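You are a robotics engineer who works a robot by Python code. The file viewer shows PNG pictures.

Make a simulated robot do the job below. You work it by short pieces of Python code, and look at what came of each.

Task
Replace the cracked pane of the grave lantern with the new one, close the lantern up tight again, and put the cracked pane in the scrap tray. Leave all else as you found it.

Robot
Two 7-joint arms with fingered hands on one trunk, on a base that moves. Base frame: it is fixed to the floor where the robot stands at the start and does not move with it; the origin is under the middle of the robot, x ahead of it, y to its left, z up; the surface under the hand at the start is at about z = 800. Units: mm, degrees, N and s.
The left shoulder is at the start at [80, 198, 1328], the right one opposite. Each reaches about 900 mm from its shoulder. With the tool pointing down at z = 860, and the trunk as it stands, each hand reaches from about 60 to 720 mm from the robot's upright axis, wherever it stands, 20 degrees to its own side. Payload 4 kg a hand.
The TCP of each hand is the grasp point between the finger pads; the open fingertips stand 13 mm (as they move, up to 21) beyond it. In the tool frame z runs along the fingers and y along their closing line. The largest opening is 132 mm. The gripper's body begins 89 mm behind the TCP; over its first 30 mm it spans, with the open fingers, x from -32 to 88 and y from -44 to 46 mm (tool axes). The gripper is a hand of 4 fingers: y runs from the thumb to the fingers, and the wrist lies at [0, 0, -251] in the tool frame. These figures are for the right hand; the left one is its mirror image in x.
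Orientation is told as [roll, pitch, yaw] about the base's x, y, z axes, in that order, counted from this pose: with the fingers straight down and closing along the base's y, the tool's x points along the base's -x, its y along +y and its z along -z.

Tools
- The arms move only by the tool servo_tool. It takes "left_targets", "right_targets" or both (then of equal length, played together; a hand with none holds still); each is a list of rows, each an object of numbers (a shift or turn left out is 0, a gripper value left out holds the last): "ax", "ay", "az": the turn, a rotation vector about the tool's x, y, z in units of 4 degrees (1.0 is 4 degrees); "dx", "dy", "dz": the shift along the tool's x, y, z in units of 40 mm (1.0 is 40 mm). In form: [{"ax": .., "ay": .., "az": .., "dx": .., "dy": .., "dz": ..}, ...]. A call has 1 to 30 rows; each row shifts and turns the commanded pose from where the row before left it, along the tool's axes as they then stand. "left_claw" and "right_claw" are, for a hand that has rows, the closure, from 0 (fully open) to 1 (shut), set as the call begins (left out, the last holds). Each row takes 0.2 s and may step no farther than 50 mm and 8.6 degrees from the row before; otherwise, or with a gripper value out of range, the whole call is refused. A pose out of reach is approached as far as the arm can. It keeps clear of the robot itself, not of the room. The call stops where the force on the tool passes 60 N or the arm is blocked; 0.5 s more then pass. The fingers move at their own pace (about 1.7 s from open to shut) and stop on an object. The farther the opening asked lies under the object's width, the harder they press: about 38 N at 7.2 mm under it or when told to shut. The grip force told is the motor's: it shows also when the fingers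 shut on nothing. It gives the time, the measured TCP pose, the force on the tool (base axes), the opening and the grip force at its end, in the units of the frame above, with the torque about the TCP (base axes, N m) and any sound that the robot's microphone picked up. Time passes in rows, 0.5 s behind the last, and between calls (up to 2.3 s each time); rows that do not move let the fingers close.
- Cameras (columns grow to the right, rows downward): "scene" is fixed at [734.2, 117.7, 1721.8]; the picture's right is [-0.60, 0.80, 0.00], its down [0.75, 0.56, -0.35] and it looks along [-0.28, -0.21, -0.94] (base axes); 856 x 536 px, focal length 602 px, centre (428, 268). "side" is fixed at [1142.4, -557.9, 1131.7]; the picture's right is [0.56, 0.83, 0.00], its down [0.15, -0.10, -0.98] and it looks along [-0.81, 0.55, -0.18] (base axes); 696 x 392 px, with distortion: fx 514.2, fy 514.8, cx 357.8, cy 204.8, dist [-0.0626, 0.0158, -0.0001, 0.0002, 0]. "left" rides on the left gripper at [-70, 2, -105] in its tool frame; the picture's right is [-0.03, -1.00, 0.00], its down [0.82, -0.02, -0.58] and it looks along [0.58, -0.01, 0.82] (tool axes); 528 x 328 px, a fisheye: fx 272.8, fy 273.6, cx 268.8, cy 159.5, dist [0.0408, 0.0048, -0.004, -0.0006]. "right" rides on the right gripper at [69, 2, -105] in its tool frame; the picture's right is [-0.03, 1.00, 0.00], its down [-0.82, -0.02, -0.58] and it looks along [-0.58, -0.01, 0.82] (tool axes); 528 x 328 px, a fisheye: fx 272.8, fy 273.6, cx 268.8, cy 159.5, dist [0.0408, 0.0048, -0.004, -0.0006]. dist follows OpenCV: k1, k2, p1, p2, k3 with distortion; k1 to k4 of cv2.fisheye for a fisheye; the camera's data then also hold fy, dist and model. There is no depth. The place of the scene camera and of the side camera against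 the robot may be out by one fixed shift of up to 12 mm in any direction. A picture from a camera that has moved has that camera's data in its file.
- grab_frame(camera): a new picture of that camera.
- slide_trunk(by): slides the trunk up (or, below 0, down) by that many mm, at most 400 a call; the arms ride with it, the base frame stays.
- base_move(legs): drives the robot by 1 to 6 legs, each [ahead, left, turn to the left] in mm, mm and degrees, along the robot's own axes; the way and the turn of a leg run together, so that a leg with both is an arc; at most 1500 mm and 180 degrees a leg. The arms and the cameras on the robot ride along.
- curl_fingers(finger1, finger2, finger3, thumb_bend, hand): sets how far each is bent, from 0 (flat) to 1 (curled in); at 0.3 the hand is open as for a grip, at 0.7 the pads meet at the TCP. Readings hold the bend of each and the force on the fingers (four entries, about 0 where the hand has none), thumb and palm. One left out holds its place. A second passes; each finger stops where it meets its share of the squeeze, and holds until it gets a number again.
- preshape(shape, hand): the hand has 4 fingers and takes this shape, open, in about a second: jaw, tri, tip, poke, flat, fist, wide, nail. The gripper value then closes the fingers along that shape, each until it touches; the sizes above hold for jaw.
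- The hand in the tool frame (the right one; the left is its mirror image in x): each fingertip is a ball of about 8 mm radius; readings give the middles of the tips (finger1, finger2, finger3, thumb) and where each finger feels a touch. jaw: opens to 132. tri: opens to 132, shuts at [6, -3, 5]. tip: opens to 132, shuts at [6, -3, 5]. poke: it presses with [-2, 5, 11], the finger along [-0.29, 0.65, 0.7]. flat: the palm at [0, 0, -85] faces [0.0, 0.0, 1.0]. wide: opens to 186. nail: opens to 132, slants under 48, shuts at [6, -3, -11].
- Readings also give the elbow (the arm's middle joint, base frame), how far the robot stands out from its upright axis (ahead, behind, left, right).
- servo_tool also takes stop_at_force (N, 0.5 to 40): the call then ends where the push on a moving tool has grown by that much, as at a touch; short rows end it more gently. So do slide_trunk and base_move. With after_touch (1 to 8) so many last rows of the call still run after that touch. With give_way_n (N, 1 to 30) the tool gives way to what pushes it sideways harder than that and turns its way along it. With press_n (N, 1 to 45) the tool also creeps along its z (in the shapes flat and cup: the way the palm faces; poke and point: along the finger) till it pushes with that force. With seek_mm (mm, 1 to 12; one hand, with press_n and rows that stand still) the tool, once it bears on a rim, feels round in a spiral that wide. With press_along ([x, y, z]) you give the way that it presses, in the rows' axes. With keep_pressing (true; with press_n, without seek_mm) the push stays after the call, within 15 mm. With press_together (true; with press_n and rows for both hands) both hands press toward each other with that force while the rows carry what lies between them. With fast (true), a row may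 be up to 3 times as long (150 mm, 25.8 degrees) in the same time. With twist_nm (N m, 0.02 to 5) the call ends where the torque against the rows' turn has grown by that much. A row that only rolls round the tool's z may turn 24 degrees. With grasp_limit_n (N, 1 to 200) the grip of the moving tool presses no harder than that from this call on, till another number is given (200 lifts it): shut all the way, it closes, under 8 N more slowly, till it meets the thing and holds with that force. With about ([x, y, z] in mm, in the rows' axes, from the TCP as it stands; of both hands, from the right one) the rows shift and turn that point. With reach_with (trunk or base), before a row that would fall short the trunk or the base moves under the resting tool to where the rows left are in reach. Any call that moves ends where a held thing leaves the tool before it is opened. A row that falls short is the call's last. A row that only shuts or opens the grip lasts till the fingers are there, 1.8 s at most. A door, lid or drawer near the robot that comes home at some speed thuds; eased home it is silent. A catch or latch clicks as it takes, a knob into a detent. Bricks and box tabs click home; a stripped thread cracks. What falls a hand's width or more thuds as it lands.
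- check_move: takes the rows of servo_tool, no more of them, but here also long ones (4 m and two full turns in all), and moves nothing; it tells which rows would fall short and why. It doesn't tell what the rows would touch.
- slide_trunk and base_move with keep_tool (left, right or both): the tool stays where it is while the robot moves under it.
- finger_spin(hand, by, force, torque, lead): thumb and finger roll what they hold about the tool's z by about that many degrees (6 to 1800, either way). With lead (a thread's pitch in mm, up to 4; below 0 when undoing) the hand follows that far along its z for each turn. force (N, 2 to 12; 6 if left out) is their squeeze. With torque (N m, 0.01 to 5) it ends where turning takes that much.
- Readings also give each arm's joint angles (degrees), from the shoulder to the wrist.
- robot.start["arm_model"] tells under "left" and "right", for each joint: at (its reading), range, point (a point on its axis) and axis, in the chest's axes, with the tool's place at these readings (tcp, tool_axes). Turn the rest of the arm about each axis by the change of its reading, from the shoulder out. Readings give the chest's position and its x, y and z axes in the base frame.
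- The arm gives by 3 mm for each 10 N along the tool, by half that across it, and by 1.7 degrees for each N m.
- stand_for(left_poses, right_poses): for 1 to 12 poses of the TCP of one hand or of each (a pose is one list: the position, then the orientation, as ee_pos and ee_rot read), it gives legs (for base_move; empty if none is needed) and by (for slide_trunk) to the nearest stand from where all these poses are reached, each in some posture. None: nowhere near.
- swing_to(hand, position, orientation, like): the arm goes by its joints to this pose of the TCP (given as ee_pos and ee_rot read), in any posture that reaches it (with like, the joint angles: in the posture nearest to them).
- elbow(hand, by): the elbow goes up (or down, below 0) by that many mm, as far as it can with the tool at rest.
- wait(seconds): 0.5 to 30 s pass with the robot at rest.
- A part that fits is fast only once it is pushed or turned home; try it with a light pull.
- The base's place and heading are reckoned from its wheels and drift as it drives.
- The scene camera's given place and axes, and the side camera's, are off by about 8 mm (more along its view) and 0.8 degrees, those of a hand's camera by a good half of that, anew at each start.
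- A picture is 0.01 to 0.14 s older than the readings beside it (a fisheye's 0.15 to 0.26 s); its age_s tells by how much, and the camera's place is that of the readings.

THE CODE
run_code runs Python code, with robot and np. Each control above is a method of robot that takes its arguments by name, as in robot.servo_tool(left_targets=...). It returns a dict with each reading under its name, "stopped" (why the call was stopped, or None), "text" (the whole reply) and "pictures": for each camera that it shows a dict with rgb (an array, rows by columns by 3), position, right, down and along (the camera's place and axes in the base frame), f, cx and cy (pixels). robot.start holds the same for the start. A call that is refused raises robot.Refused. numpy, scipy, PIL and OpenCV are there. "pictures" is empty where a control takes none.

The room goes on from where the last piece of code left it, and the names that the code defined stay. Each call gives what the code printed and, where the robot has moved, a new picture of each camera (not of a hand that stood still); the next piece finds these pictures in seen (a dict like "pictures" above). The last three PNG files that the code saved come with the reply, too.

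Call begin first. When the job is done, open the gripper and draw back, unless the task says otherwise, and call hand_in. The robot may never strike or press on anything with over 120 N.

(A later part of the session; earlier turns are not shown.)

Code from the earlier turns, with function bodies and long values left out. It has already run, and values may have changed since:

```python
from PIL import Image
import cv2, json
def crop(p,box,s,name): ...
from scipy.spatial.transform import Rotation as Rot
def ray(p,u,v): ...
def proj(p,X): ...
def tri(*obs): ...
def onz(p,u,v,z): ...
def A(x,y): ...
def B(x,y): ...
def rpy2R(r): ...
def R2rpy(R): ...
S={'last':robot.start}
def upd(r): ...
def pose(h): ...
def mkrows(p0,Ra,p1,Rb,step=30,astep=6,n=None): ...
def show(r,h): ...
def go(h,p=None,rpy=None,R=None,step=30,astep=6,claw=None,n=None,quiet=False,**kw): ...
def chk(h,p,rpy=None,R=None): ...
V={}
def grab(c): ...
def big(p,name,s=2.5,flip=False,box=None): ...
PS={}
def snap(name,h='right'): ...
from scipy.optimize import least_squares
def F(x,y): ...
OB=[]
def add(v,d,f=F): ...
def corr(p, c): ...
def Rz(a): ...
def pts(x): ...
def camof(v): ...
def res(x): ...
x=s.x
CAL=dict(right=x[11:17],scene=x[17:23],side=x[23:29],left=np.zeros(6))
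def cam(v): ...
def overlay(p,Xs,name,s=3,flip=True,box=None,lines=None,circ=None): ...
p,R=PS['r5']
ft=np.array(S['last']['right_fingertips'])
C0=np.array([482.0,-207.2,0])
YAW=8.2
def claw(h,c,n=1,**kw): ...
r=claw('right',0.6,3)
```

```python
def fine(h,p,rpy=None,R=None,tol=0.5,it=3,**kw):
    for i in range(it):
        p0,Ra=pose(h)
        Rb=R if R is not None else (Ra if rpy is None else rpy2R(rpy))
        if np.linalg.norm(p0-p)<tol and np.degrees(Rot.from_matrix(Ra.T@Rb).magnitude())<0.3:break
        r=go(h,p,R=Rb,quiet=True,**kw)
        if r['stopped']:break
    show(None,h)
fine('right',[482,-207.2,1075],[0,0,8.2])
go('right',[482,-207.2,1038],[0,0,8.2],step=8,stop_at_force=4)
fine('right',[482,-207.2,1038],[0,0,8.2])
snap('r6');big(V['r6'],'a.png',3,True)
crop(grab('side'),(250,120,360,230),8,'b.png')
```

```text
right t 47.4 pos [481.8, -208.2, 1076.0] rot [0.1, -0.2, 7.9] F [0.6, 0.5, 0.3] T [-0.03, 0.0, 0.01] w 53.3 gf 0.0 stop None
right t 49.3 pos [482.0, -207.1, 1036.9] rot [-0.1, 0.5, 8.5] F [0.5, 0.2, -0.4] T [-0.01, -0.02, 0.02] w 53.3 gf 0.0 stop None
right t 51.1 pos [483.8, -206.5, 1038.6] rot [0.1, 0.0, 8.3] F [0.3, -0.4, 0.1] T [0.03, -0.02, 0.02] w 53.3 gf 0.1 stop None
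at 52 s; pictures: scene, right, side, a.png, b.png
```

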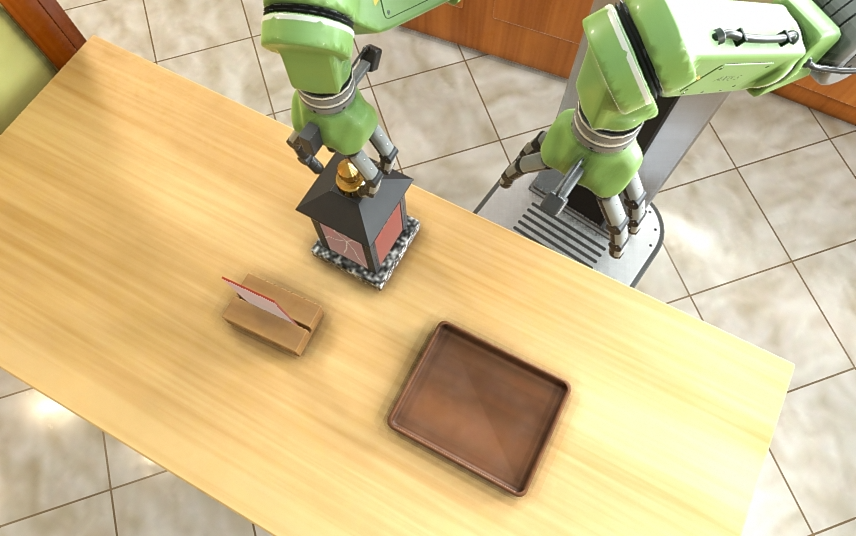

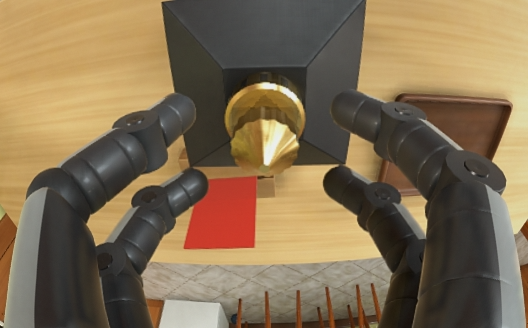

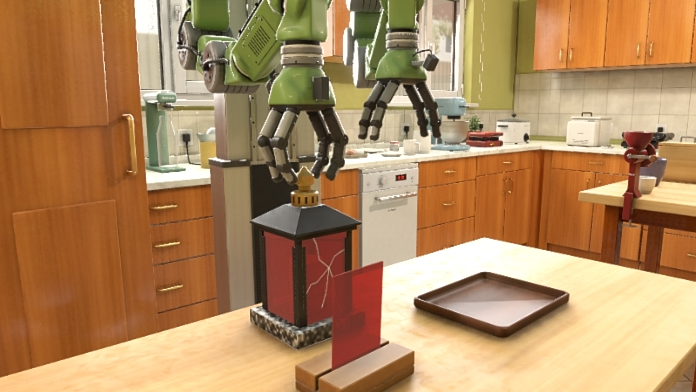

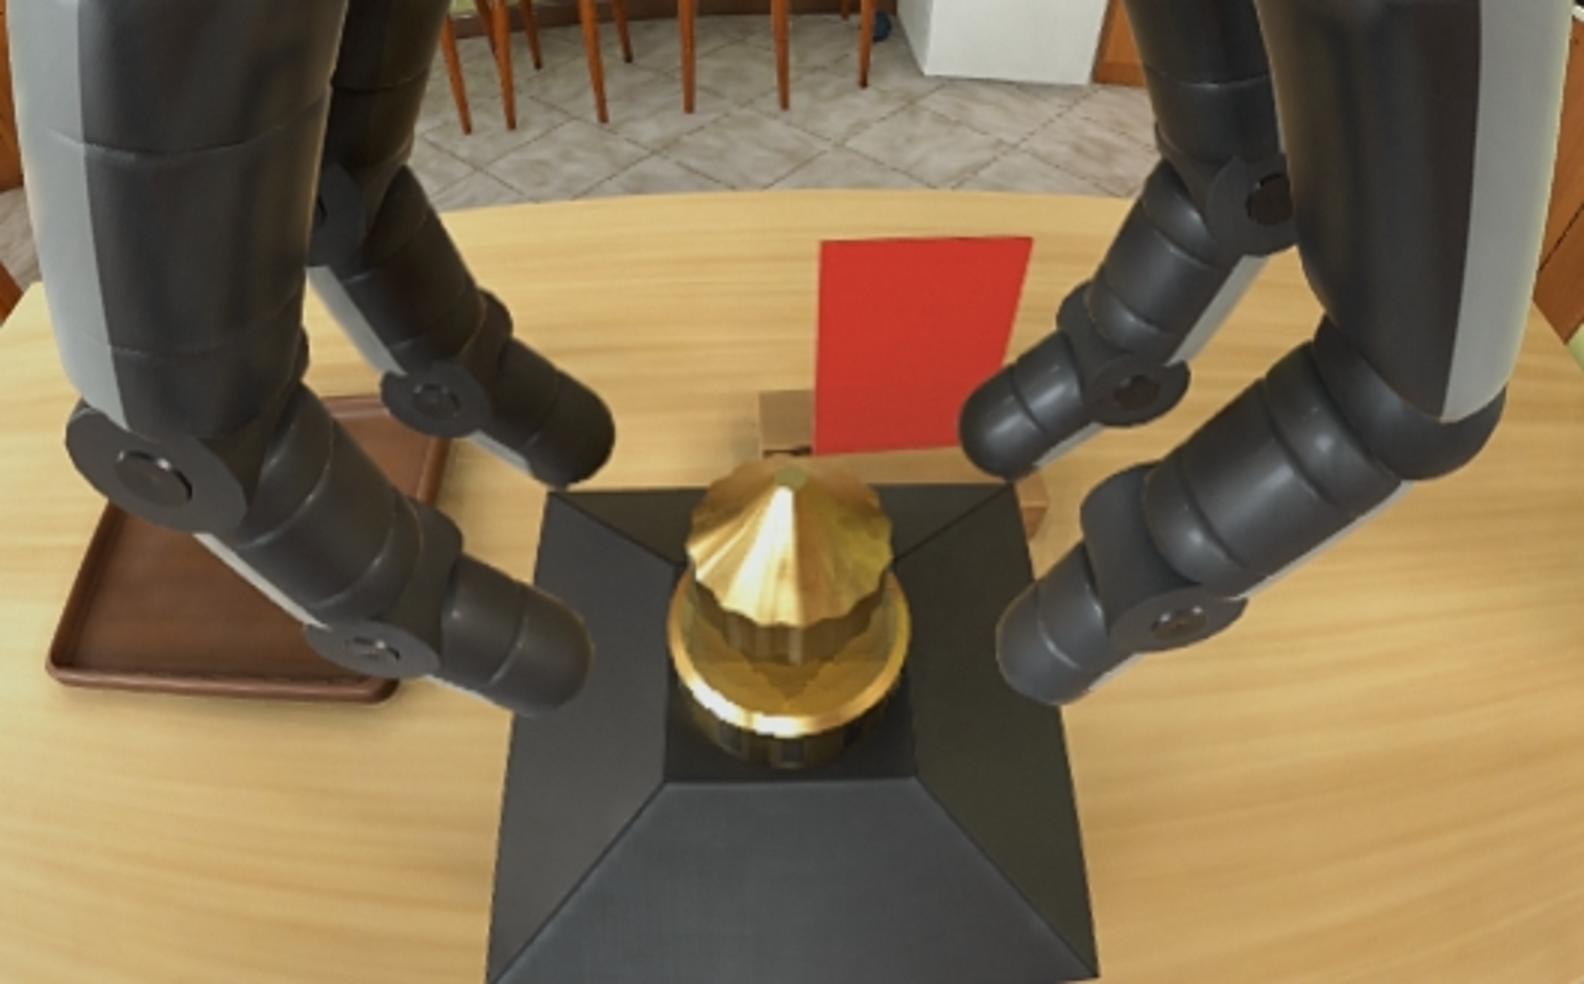

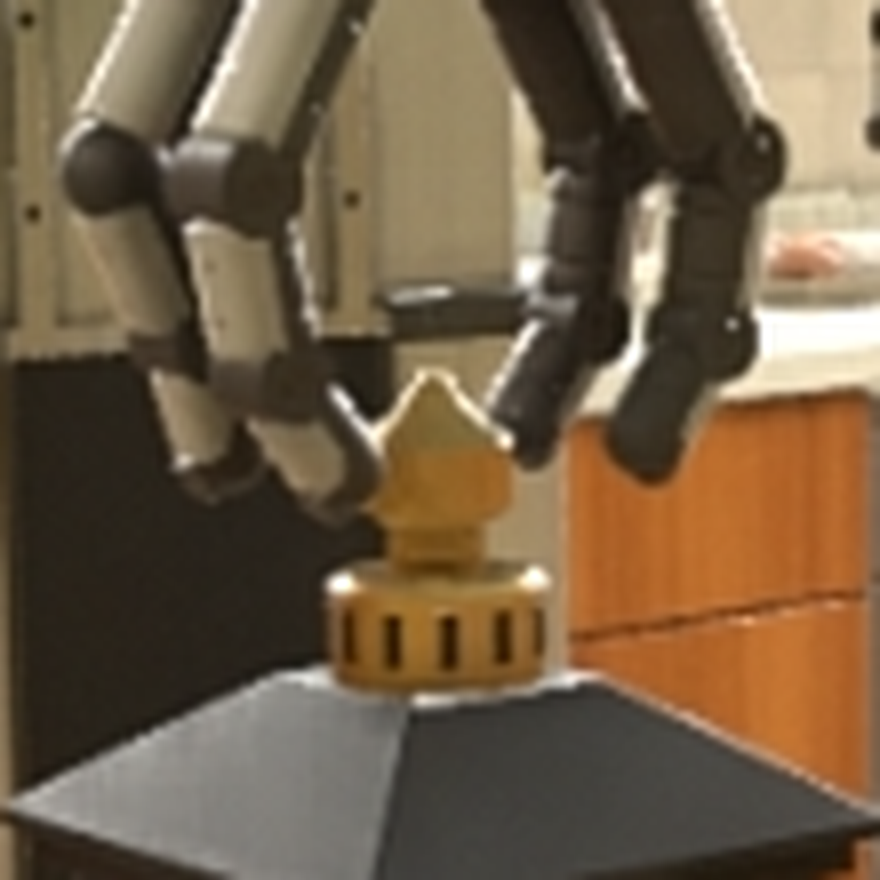

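```python
go('right',[482.3,-207.0,1035.2],[0,0,8.2])
r=claw('right',1.0,8,grasp_limit_n=12)
print(r['text'])
snap('r7');big(V['r7'],'a.png',3,True)
crop(grab('side'),(250,120,360,230),8,'b.png')
```

```text
right t 52.2 pos [480.8, -206.0, 1034.5] rot [-0.2, -0.2, 8.4] F [0.3, -0.6, 0.7] T [0.02, 0.03, -0.03] w 53.3 gf 0.1 stop None
right t 55.7 pos [482.4, -206.0, 1033.8] rot [-0.3, -0.2, 8.4] F [2.9, -0.8, -0.3] T [0.0, 0.02, -0.02] w 0.0 gf 11.8 stop None
  tips [[18.3, 5.9, 5.1], [-18.3, 5.9, 2.5], [-18.7, -7.4, 3.0], [18.9, -5.6, 4.2]] ff [0.0, 10.1, 9.8, 0.0, 0.0, 0.0]
clock: 55.7
left_ee_pos: [385.2, 51.4, 1087.8]
left_ee_rot: [0.0, 0.1, 0.0]
left_force: [0.5, 0.4, -0.2]
left_mean force: [-0.05, 0.01, -0.01]
left_wrist_torque: [-0.01, -0.03, 0.04]
left_gripper_width: 131.8
left_grip_force: 0.0
left_shape: jaw
left_bend: [0.3, 0.3, 0.3, 0.3]
left_finger forces: [0.1, 0.0, 0.0, 0.0, 0.1, 0.1]
left_fingertips: [[-18.1, 74.4, 4.8], [18.1, 74.1, 5.1], [17.1, -73.2, 4.9], [-18.5, -73.3, 5.5]]
left_joint angles: [-25.6, -40.0, 95.3, 62.9, 105.0, 164.7, -139.4]
left_elbow: [128.0, 176.5, 1229.6]
right_ee_pos: [482.4, -206.0, 1033.8]
right_ee_rot: [-0.3, -0.2, 8.4]
right_force: [2.9, -0.8, -0.3]
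right_mean force: [0.8, -0.3, 0.04]
right_wrist_torque: [0.0, 0.02, -0.02]
right_gripper_width: 0.0
right_grip_force: 11.8
right_shape: jaw
right_bend: [0.71, 0.71, 0.71, 0.7]
right_finger forces: [0.0, 10.1, 9.8, 0.0, 0.0, 0.0]
right_fingertips: [[18.3, 5.9, 5.1], [-18.3, 5.9, 2.5], [-18.7, -7.4, 3.0], [18.9, -5.6, 4.2]]
right_touch: [-, [-13.9, 4.1, 3.8], [-14.9, -3.4, 2.3], -]
right_joint angles: [1.0, -20.5, 78.4, 54.2, 121.1, 146.0, 21.9]
right_elbow: [181.9, -195.8, 1203.1]
right joints allow a turn about the tool's z of: [160.0, -200.0]
trunk travel left (down, up): [-831.0, 9.0]
robot x, y, heading: [-2.2, -0.9, -0.2]
stands out: [542.0, 275.0, 319.0, 275.0]
chest position: [3.1, -1.7, 1422.7]
chest axes: [[1.0, 0.0, -0.0024], [0.0, 1.0, 0.0004], [0.0024, -0.0004, 1.0]]
at 56 s; pictures: scene, right, side, a.png, b.png
```

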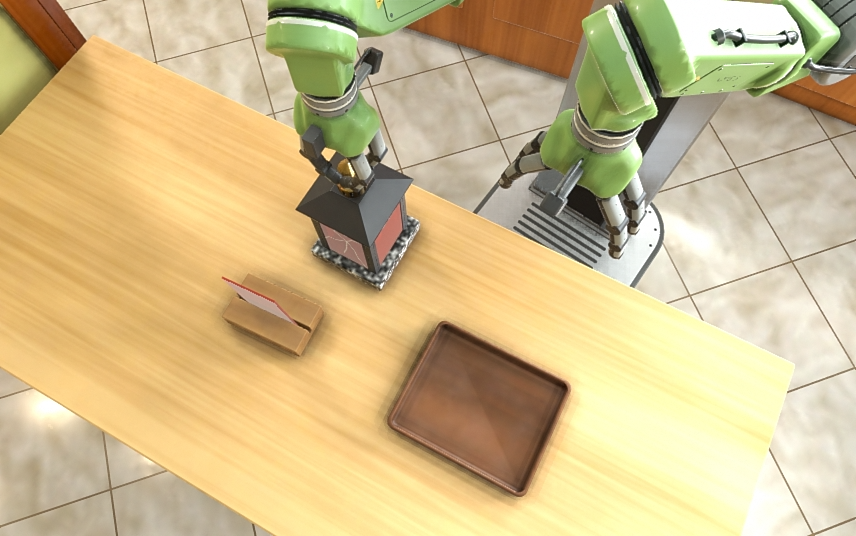

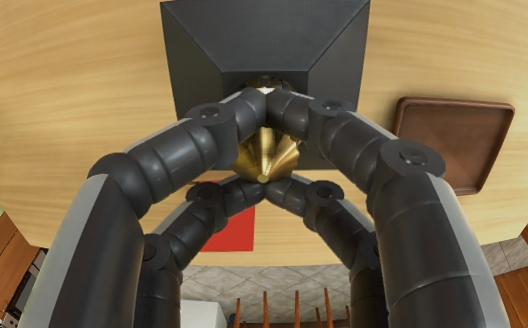

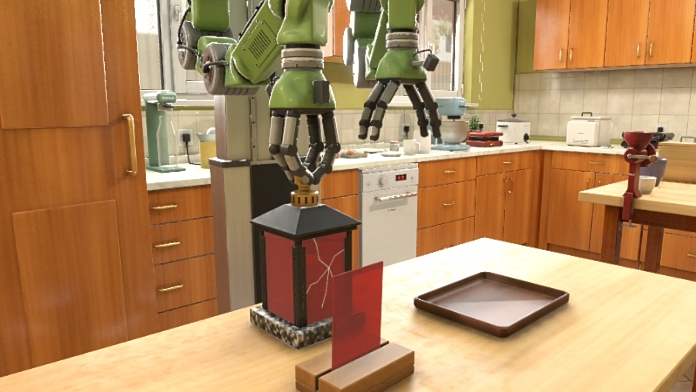

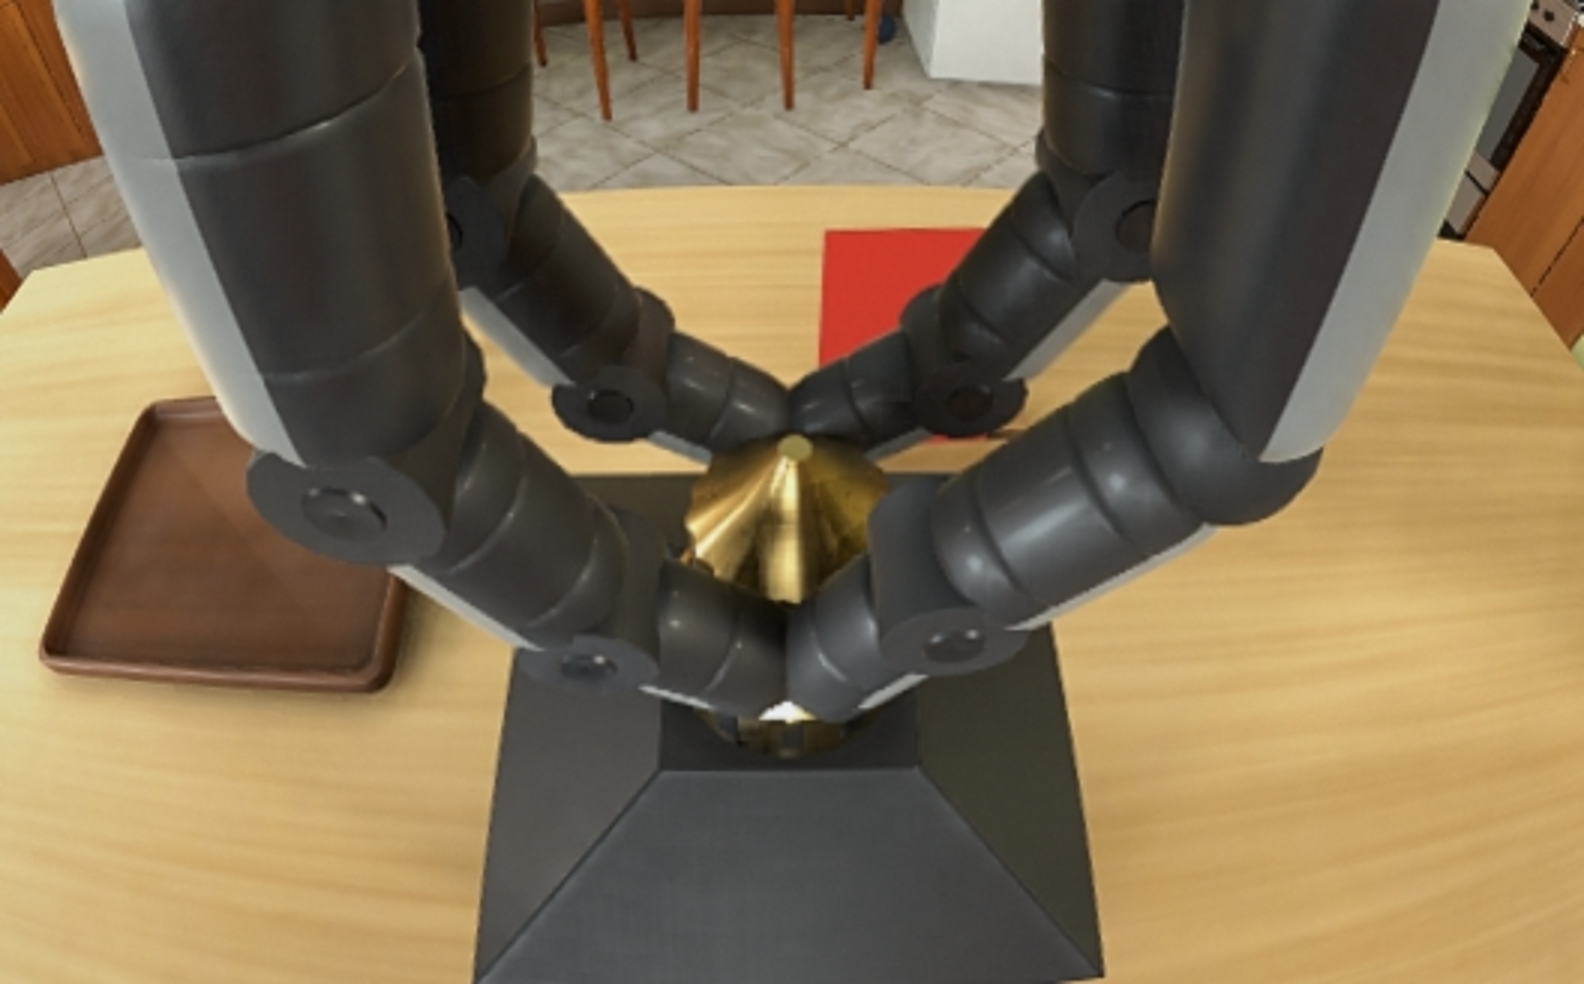

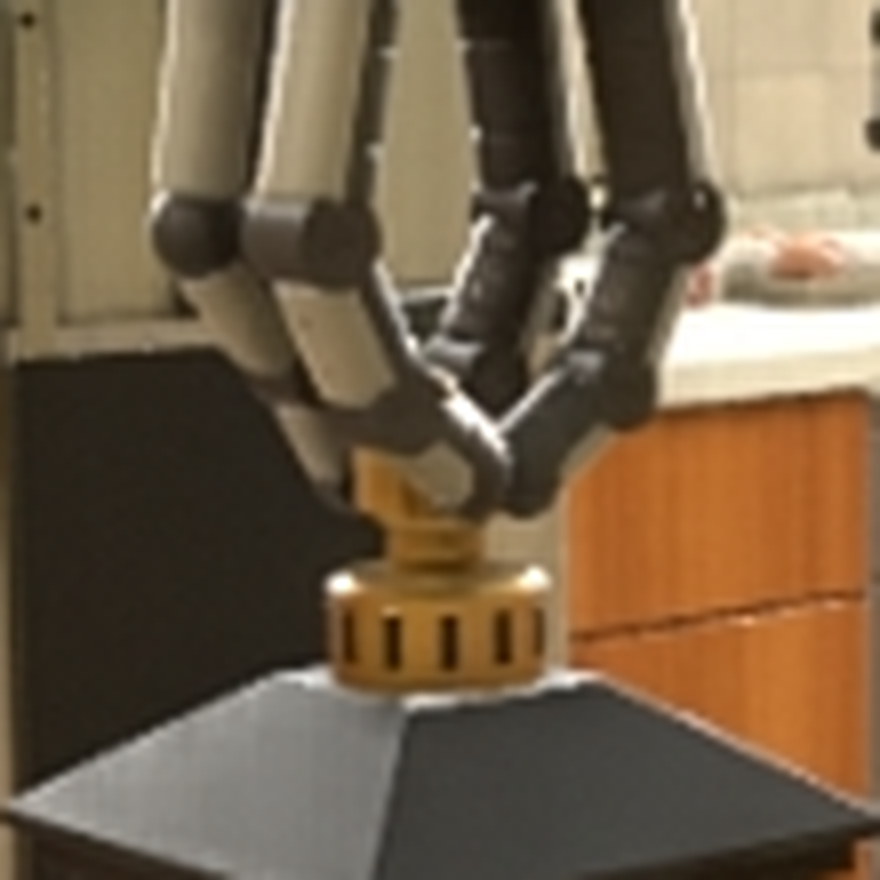

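```python
def rel(h,d=(0,0,0),n=1,**kw):
    # shift in base axes from the commanded pose
    p,R=pose(h);t=R.T@np.array(d,float)/40/n
    r=upd(robot.servo_tool(**{h+'_targets':[dict(dx=float(t[0]),dy=float(t[1]),dz=float(t[2]))]*n},**kw));show(r,h);return r
def mf(h='right',s=0.6):
    r=upd(robot.wait(seconds=s));print('  meanF',r[h+'_mean force'],'T',r[h+'_wrist_torque'],'pos',r[h+'_ee_pos'],r[h+'_ee_rot'],'ff',r[h+'_finger forces'],r.get(h+'_touch'));return r
for i in range(3):
    r=rel('right',(0,0,1.5),stop_at_force=5);r=mf()
    if r['right_mean force'][2]<-5:break
crop(grab('side'),(240,140,380,340),5,'b.png')
```

```text
right t 56.8 pos [482.4, -206.1, 1034.0] rot [-0.2, -0.1, 8.4] F [3.3, 0.9, -2.7] T [0.0, 0.02, -0.01] w 0.0 gf 12.3 stop None
  meanF [4.12, 0.78, -2.96] T [0.03, 0.0, 0.01] pos [482.3, -206.2, 1034.1] [-0.2, -0.1, 8.4] ff [0.1, 10.7, 9.9, 0.0, 0.0, 0.0] [None, [-13.9, 3.5, 3.4], [-15.5, -3.1, 3.0], None]
right t 57.7 pos [482.4, -206.1, 1034.0] rot [-0.2, -0.1, 8.4] F [1.5, 0.0, -2.9] T [-0.01, 0.0, 0.0] w 0.0 gf 12.1 stop None
  meanF [2.33, 0.74, -3.75] T [0.03, 0.02, -0.01] pos [482.4, -206.2, 1034.2] [-0.2, -0.1, 8.4] ff [0.1, 10.1, 9.5, 0.0, 0.0, 0.0] [None, [-13.9, 3.4, 2.5], [-15.1, -3.0, 3.5], None]
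right t 58.7 pos [483.0, -206.7, 1035.2] rot [-0.2, -0.1, 8.4] F [1.6, 1.0, -6.0] T [-0.01, 0.0, -0.02] w 0.0 gf 12.0 stop None
  meanF [0.77, 1.09, -6.48] T [-0.01, -0.02, -0.03] pos [483.1, -206.7, 1035.3] [-0.2, -0.1, 8.4] ff [0.1, 10.0, 9.3, 0.1, 0.0, 0.1] [None, [-15.3, 3.4, 4.3], [-14.7, -3.2, 2.8], None]
at 59 s; pictures: scene, side, b.png
```

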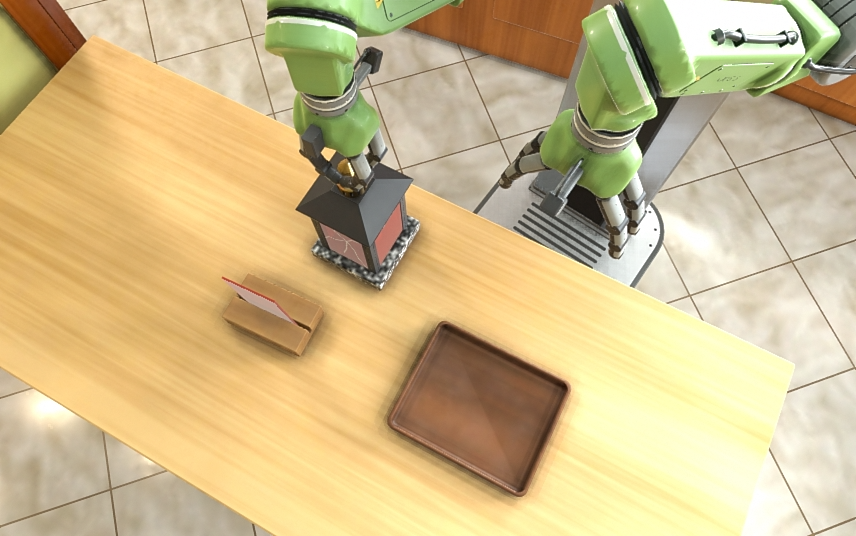

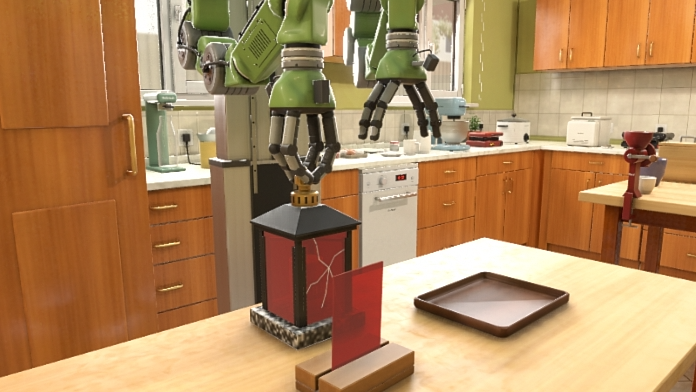

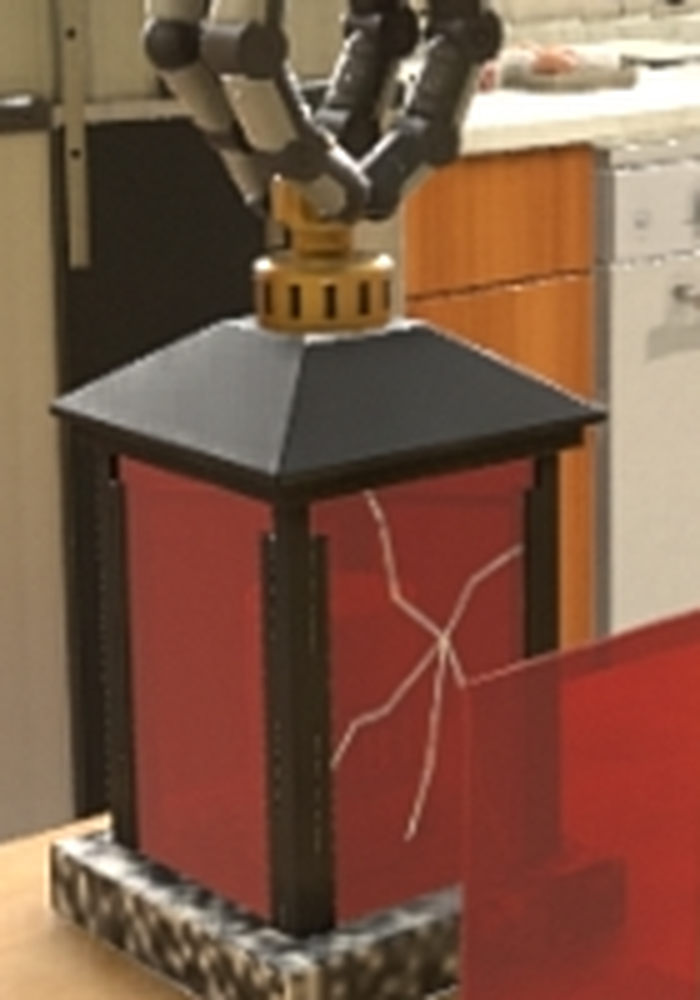

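```python
rel('right',(0,0,-3.5),n=2);mf()
r=claw('right',1.0,4,grasp_limit_n=22);mf()
def turn(h,deg,n,dz=0,**kw):
    r=upd(robot.servo_tool(**{h+'_targets':[dict(az=deg/4/n,dz=dz/40/n)]*n},**kw));show(r,h);return r
snap('r8')
r=turn('right',-20,8,twist_nm=0.3);mf()
snap('r9');big(V['r8'],'a.png',2,True);big(V['r9'],'b.png',2,True)
crop(grab('side'),(240,140,380,340),5,'c.png')
```

```text
right t 59.9 pos [483.0, -206.6, 1035.1] rot [-0.3, -0.2, 8.4] F [2.7, 0.7, -3.7] T [-0.02, 0.0, -0.01] w 0.0 gf 12.3 stop None
  meanF [3.4, 0.9, -4.54] T [0.0, 0.02, -0.01] pos [483.0, -206.7, 1035.2] [-0.3, -0.3, 8.4] ff [0.0, 11.0, 10.6, 0.0, 0.0, 0.0] [None, [-14.6, 3.1, 2.7], [-15.1, -3.3, 3.4], None]
right t 61.3 pos [483.0, -206.8, 1035.0] rot [-0.3, -0.2, 8.4] F [4.6, 1.2, -4.4] T [0.0, 0.03, 0.0] w 0.0 gf 21.7 stop None
  tips [[18.3, 5.9, 5.1], [-17.7, 5.2, 2.6], [-17.6, -5.8, 3.1], [18.3, -4.0, 5.0]] ff [0.0, 19.6, 0.0, 0.0, 0.0, 0.0]
  meanF [3.96, 0.88, -5.03] T [-0.02, 0.02, 0.01] pos [483.0, -206.8, 1035.0] [-0.3, -0.2, 8.4] ff [0.1, 19.6, 0.1, 0.0, 0.0, 0.1] [None, [-16.3, 2.2, 3.2], None, None]
right t 64.5 pos [482.6, -206.5, 1035.0] rot [-0.4, 0.1, 28.3] F [2.3, -0.5, -0.4] T [-0.03, 0.05, 0.02] w 0.0 gf 22.1 stop None
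  meanF [2.51, 0.56, -0.2] T [0.0, 0.02, 0.0] pos [480.9, -205.6, 1034.5] [-0.3, 0.0, 28.2] ff [0.0, 0.1, 0.0, 0.0, 0.1, 0.0] None
at 66 s; pictures: scene, right, side, a.png, b.png, c.png
```

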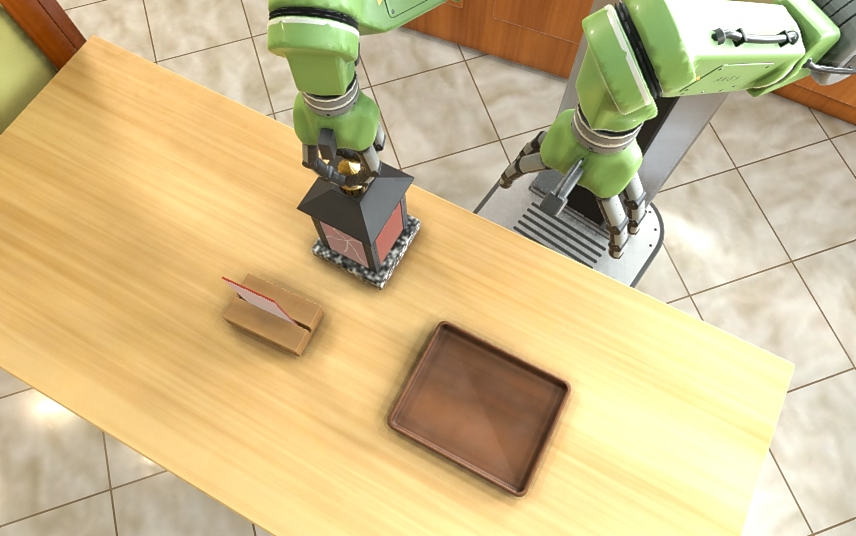

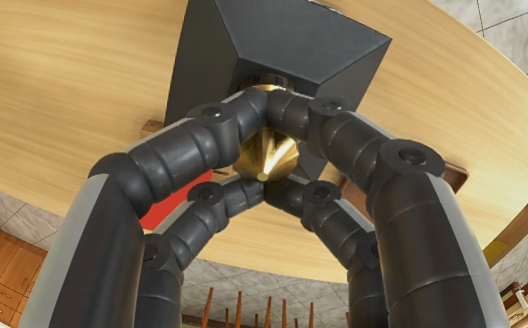

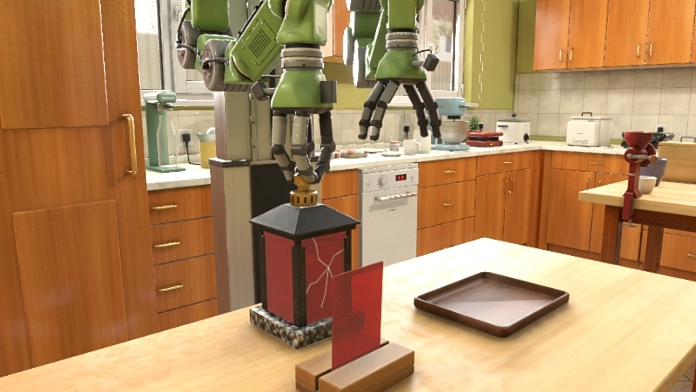

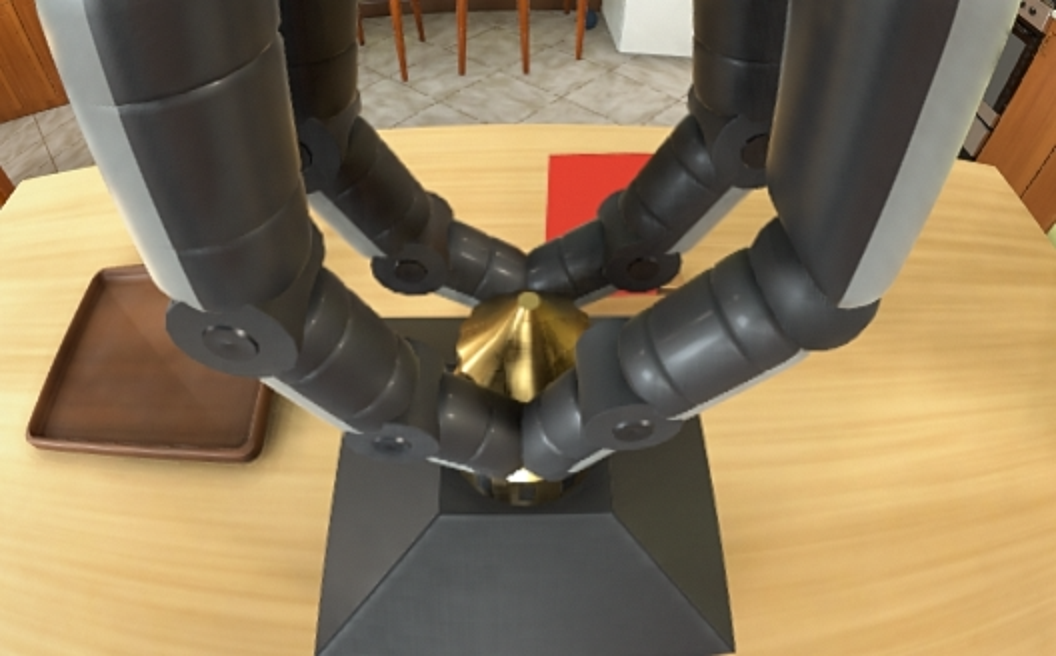

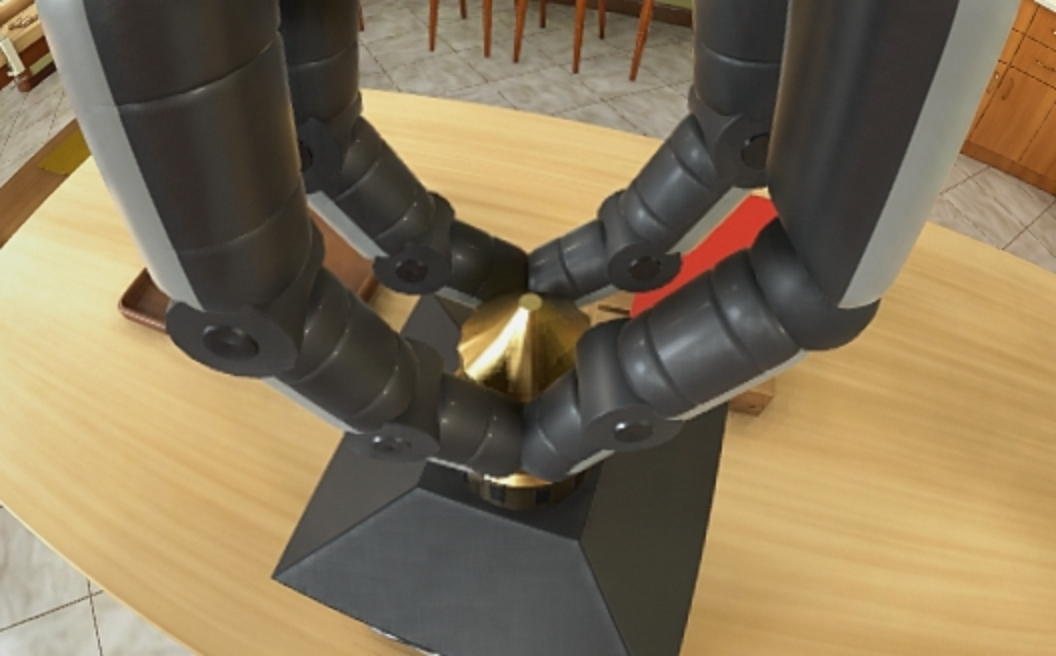

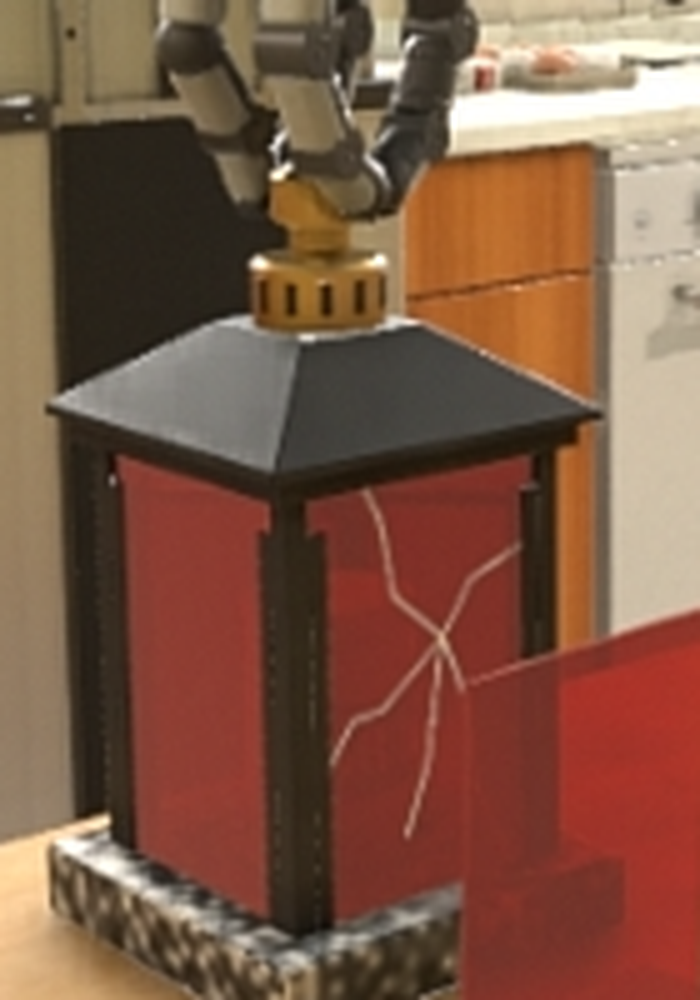

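```python
r=claw('right',0.55,4)
def tcp_for(pt,rpy,off):
    return np.array(pt,float)-rpy2R(rpy)@np.array(off,float)
go('right',[482,-207,1075],[0,0,8.2],step=10)
OFF=[18.2,0,4]
fine('right',tcp_for([482,-207.2,1071],[0,0,8.2],OFF),[0,0,8.2],it=2)
snap('r10');big(V['r10'],'a.png',3,True)
def roofpts(c,yaw,z=969.5,hs=60.5):
    return [np.array([c[0],c[1],0])+Rz(yaw)@np.array([a*hs,b*hs,z]) for a,b in [(1,1),(1,-1),(-1,-1),(-1,1)]]
def loop(Q):return [(Q[i],Q[(i+1)%len(Q)]) for i in range(len(Q))]
overlay(cam('r10'),[[482,-207.2,1053.8]],'a.png',lines=loop(roofpts(C0,YAW)))
```

```text
right t 67.1 pos [479.5, -206.7, 1036.0] rot [-0.3, 0.0, 28.2] F [0.2, 0.2, -1.4] T [0.0, -0.04, 0.02] w 59.9 gf 0.1 stop None
  tips [[18.2, 38.8, 5.4], [-18.0, 38.0, 4.8], [-17.9, -38.4, 5.2], [17.7, -38.2, 5.5]] ff [0.0, 0.0, 0.0, 0.0, 0.0, 0.0]
right t 68.3 pos [482.2, -205.5, 1074.1] rot [0.0, 0.1, 8.1] F [0.9, 0.3, 0.0] T [0.0, 0.01, -0.01] w 59.9 gf 0.0 stop None
right t 69.6 pos [502.2, -204.4, 1075.1] rot [0.0, 0.1, 8.2] F [0.2, -0.7, 0.7] T [-0.02, 0.01, -0.01] w 59.9 gf 0.0 stop None
at 70 s; pictures: scene, right, side, a.png
```

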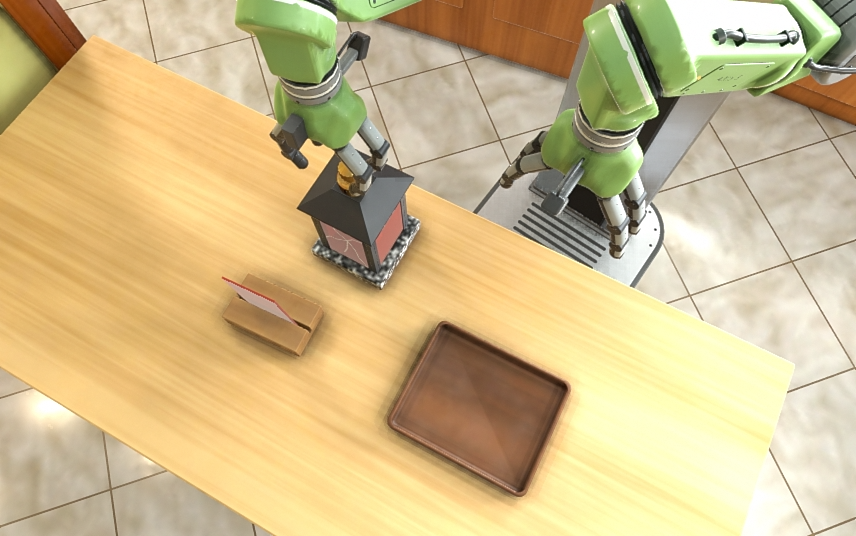

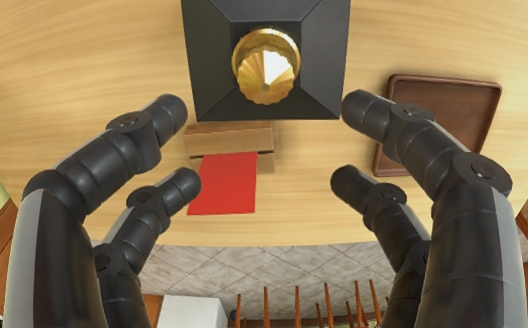

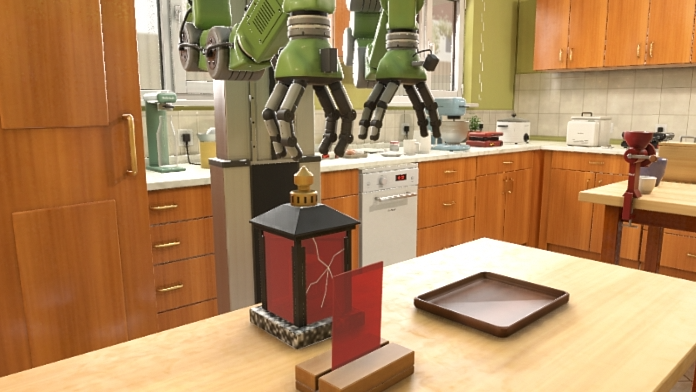

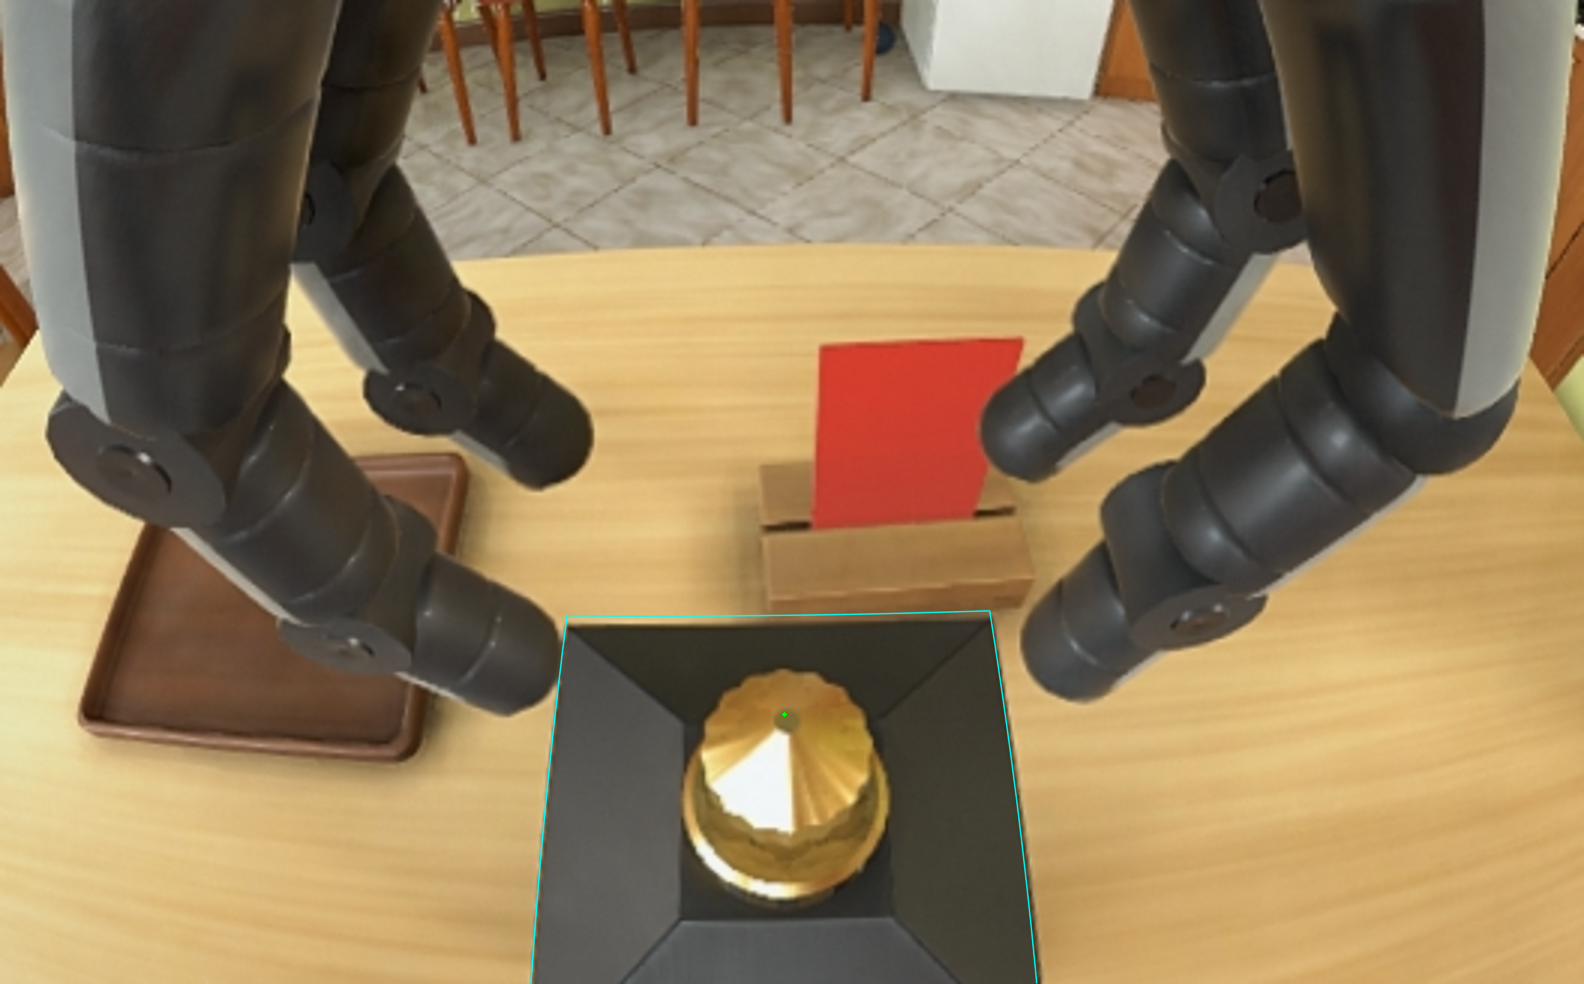

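```python
add('r6',dict(PP=(549,491),PM=(1016,484),MM=(1099,975),tip=(789,477),nP=(821,241),nM=(1033,237)))
add('r10',dict(nP=(820,345),nM=(1024,337)))
s=least_squares(res,x);x=s.x
cov=np.sqrt(np.diag(np.linalg.inv(s.jac.T@s.jac)))
print(x[:11],cov[:11]);print(x[11:17],cov[11:17],x[17:23],x[23:29])
for (v,k,uv),e in zip(OB,s.fun[:2*len(OB)].reshape(-1,2)*.5):
    if v in('r6','r10','r2','r1'):print(v,k,e,end='; ')
CAL=dict(right=x[11:17],scene=x[17:23],side=x[23:29],left=np.zeros(6))
X0=x.copy()
def fitroof(obs,x0=None,free=(0,1,2)):
    b=np.array(X0[:11] if x0 is None else x0,float)
    def f(q):
        y=b.copy();y[list(free)]=q;d=pts(y)
        return np.concatenate([proj(cam(v),d[k])[0]-uv for v,k,uv in obs])
    s=least_squares(f,b[list(free)]);return s.x,s.fun
print();print(fitroof([('r10',k,np.array(F(*xy))) for k,xy in dict(PP=(566,625),PM=(992,618),tip=(786,719)).items()]))
```

```text
[ 481.88 -207.36    7.99   60.58  970.26 1054.86  668.45 -198.43  952.29  685.97 -280.35] [0.09 0.09 0.1  0.18 1.45 1.69 0.7  0.38 1.46 0.84 0.52]
[ 1.81  2.87  7.36  0.35  0.44 -0.45] [0.28 1.07 1.67 0.1  0.08 0.08] [ -5.02  -0.93 -14.87   0.19  -0.07  -0.39] [  6.76   0.91 -20.37   0.25  -0.64   0.02]
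r2 PP [ 0.03 -0.25]; r2 PM [0.4 0.1]; r2 MP [0.07 0.16]; r2 MM [ 0.1 -0.4]; r2 tip [-0.39  0.4 ]; r2 nP [ 0.44 -0.11]; r2 nM [-0.46 -0.24]; r1 MM [ 0.12 -0.7 ]; r1 MP [0.34 0.03]; r1 PM [0.89 0.39]; r1 nP [0.53 0.21]; r6 PP [0.27 0.81]; r6 PM [1.48 0.98]; r6 MM [1.22 0.41]; r6 tip [-0.06  0.45]; r6 nP [0.42 0.22]; r6 nM [0.21 0.52]; r10 nP [-0.02 -0.32]; r10 nM [-0.12 -0.35]; 
(array([ 480.95, -207.18,    8.22]), array([-0.19,  1.53,  0.51,  1.18, -0.17, -1.44]))
at 70 s; pictures: none, as the robot has not moved
```

```python
K=np.array([481.0,-207.2,1029.0])
go('right',tcp_for(K,[0,0,8.2],OFF),[0,0,8.2],step=8,stop_at_force=4)
r=claw('right',0.7,3);mf()
print(pose('right')[0]+pose('right')[1]@np.array(OFF))
snap('r11');big(V['r11'],'a.png',3,True)
crop(grab('side'),(250,120,360,230),8,'b.png')
```

```text
right t 72.2 pos [498.3, -203.2, 1032.1] rot [0.0, 0.1, 8.2] F [0.1, 0.6, -0.5] T [-0.02, 0.01, 0.0] w 59.8 gf 0.0 stop None
right t 73.7 pos [498.3, -203.1, 1032.2] rot [0.0, 0.1, 8.2] F [0.3, 1.2, -0.4] T [0.01, 0.04, 0.01] w 39.0 gf 0.1 stop None
  tips [[18.5, 27.4, 5.4], [-18.1, 28.1, 5.4], [-18.8, -26.6, 4.4], [18.1, -28.2, 6.0]] ff [0.1, 0.1, 0.0, 0.1, 0.0, 0.0]
  meanF [-0.16, 0.4, -0.45] T [0.05, 0.02, -0.03] pos [498.3, -203.1, 1032.2] [0.0, 0.1, 8.2] ff [0.1, 0.1, 0.1, 0.0, 0.1, 0.0] None
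[ 480.28 -205.7  1028.23]
at 75 s; pictures: scene, right, side, a.png, b.png
```

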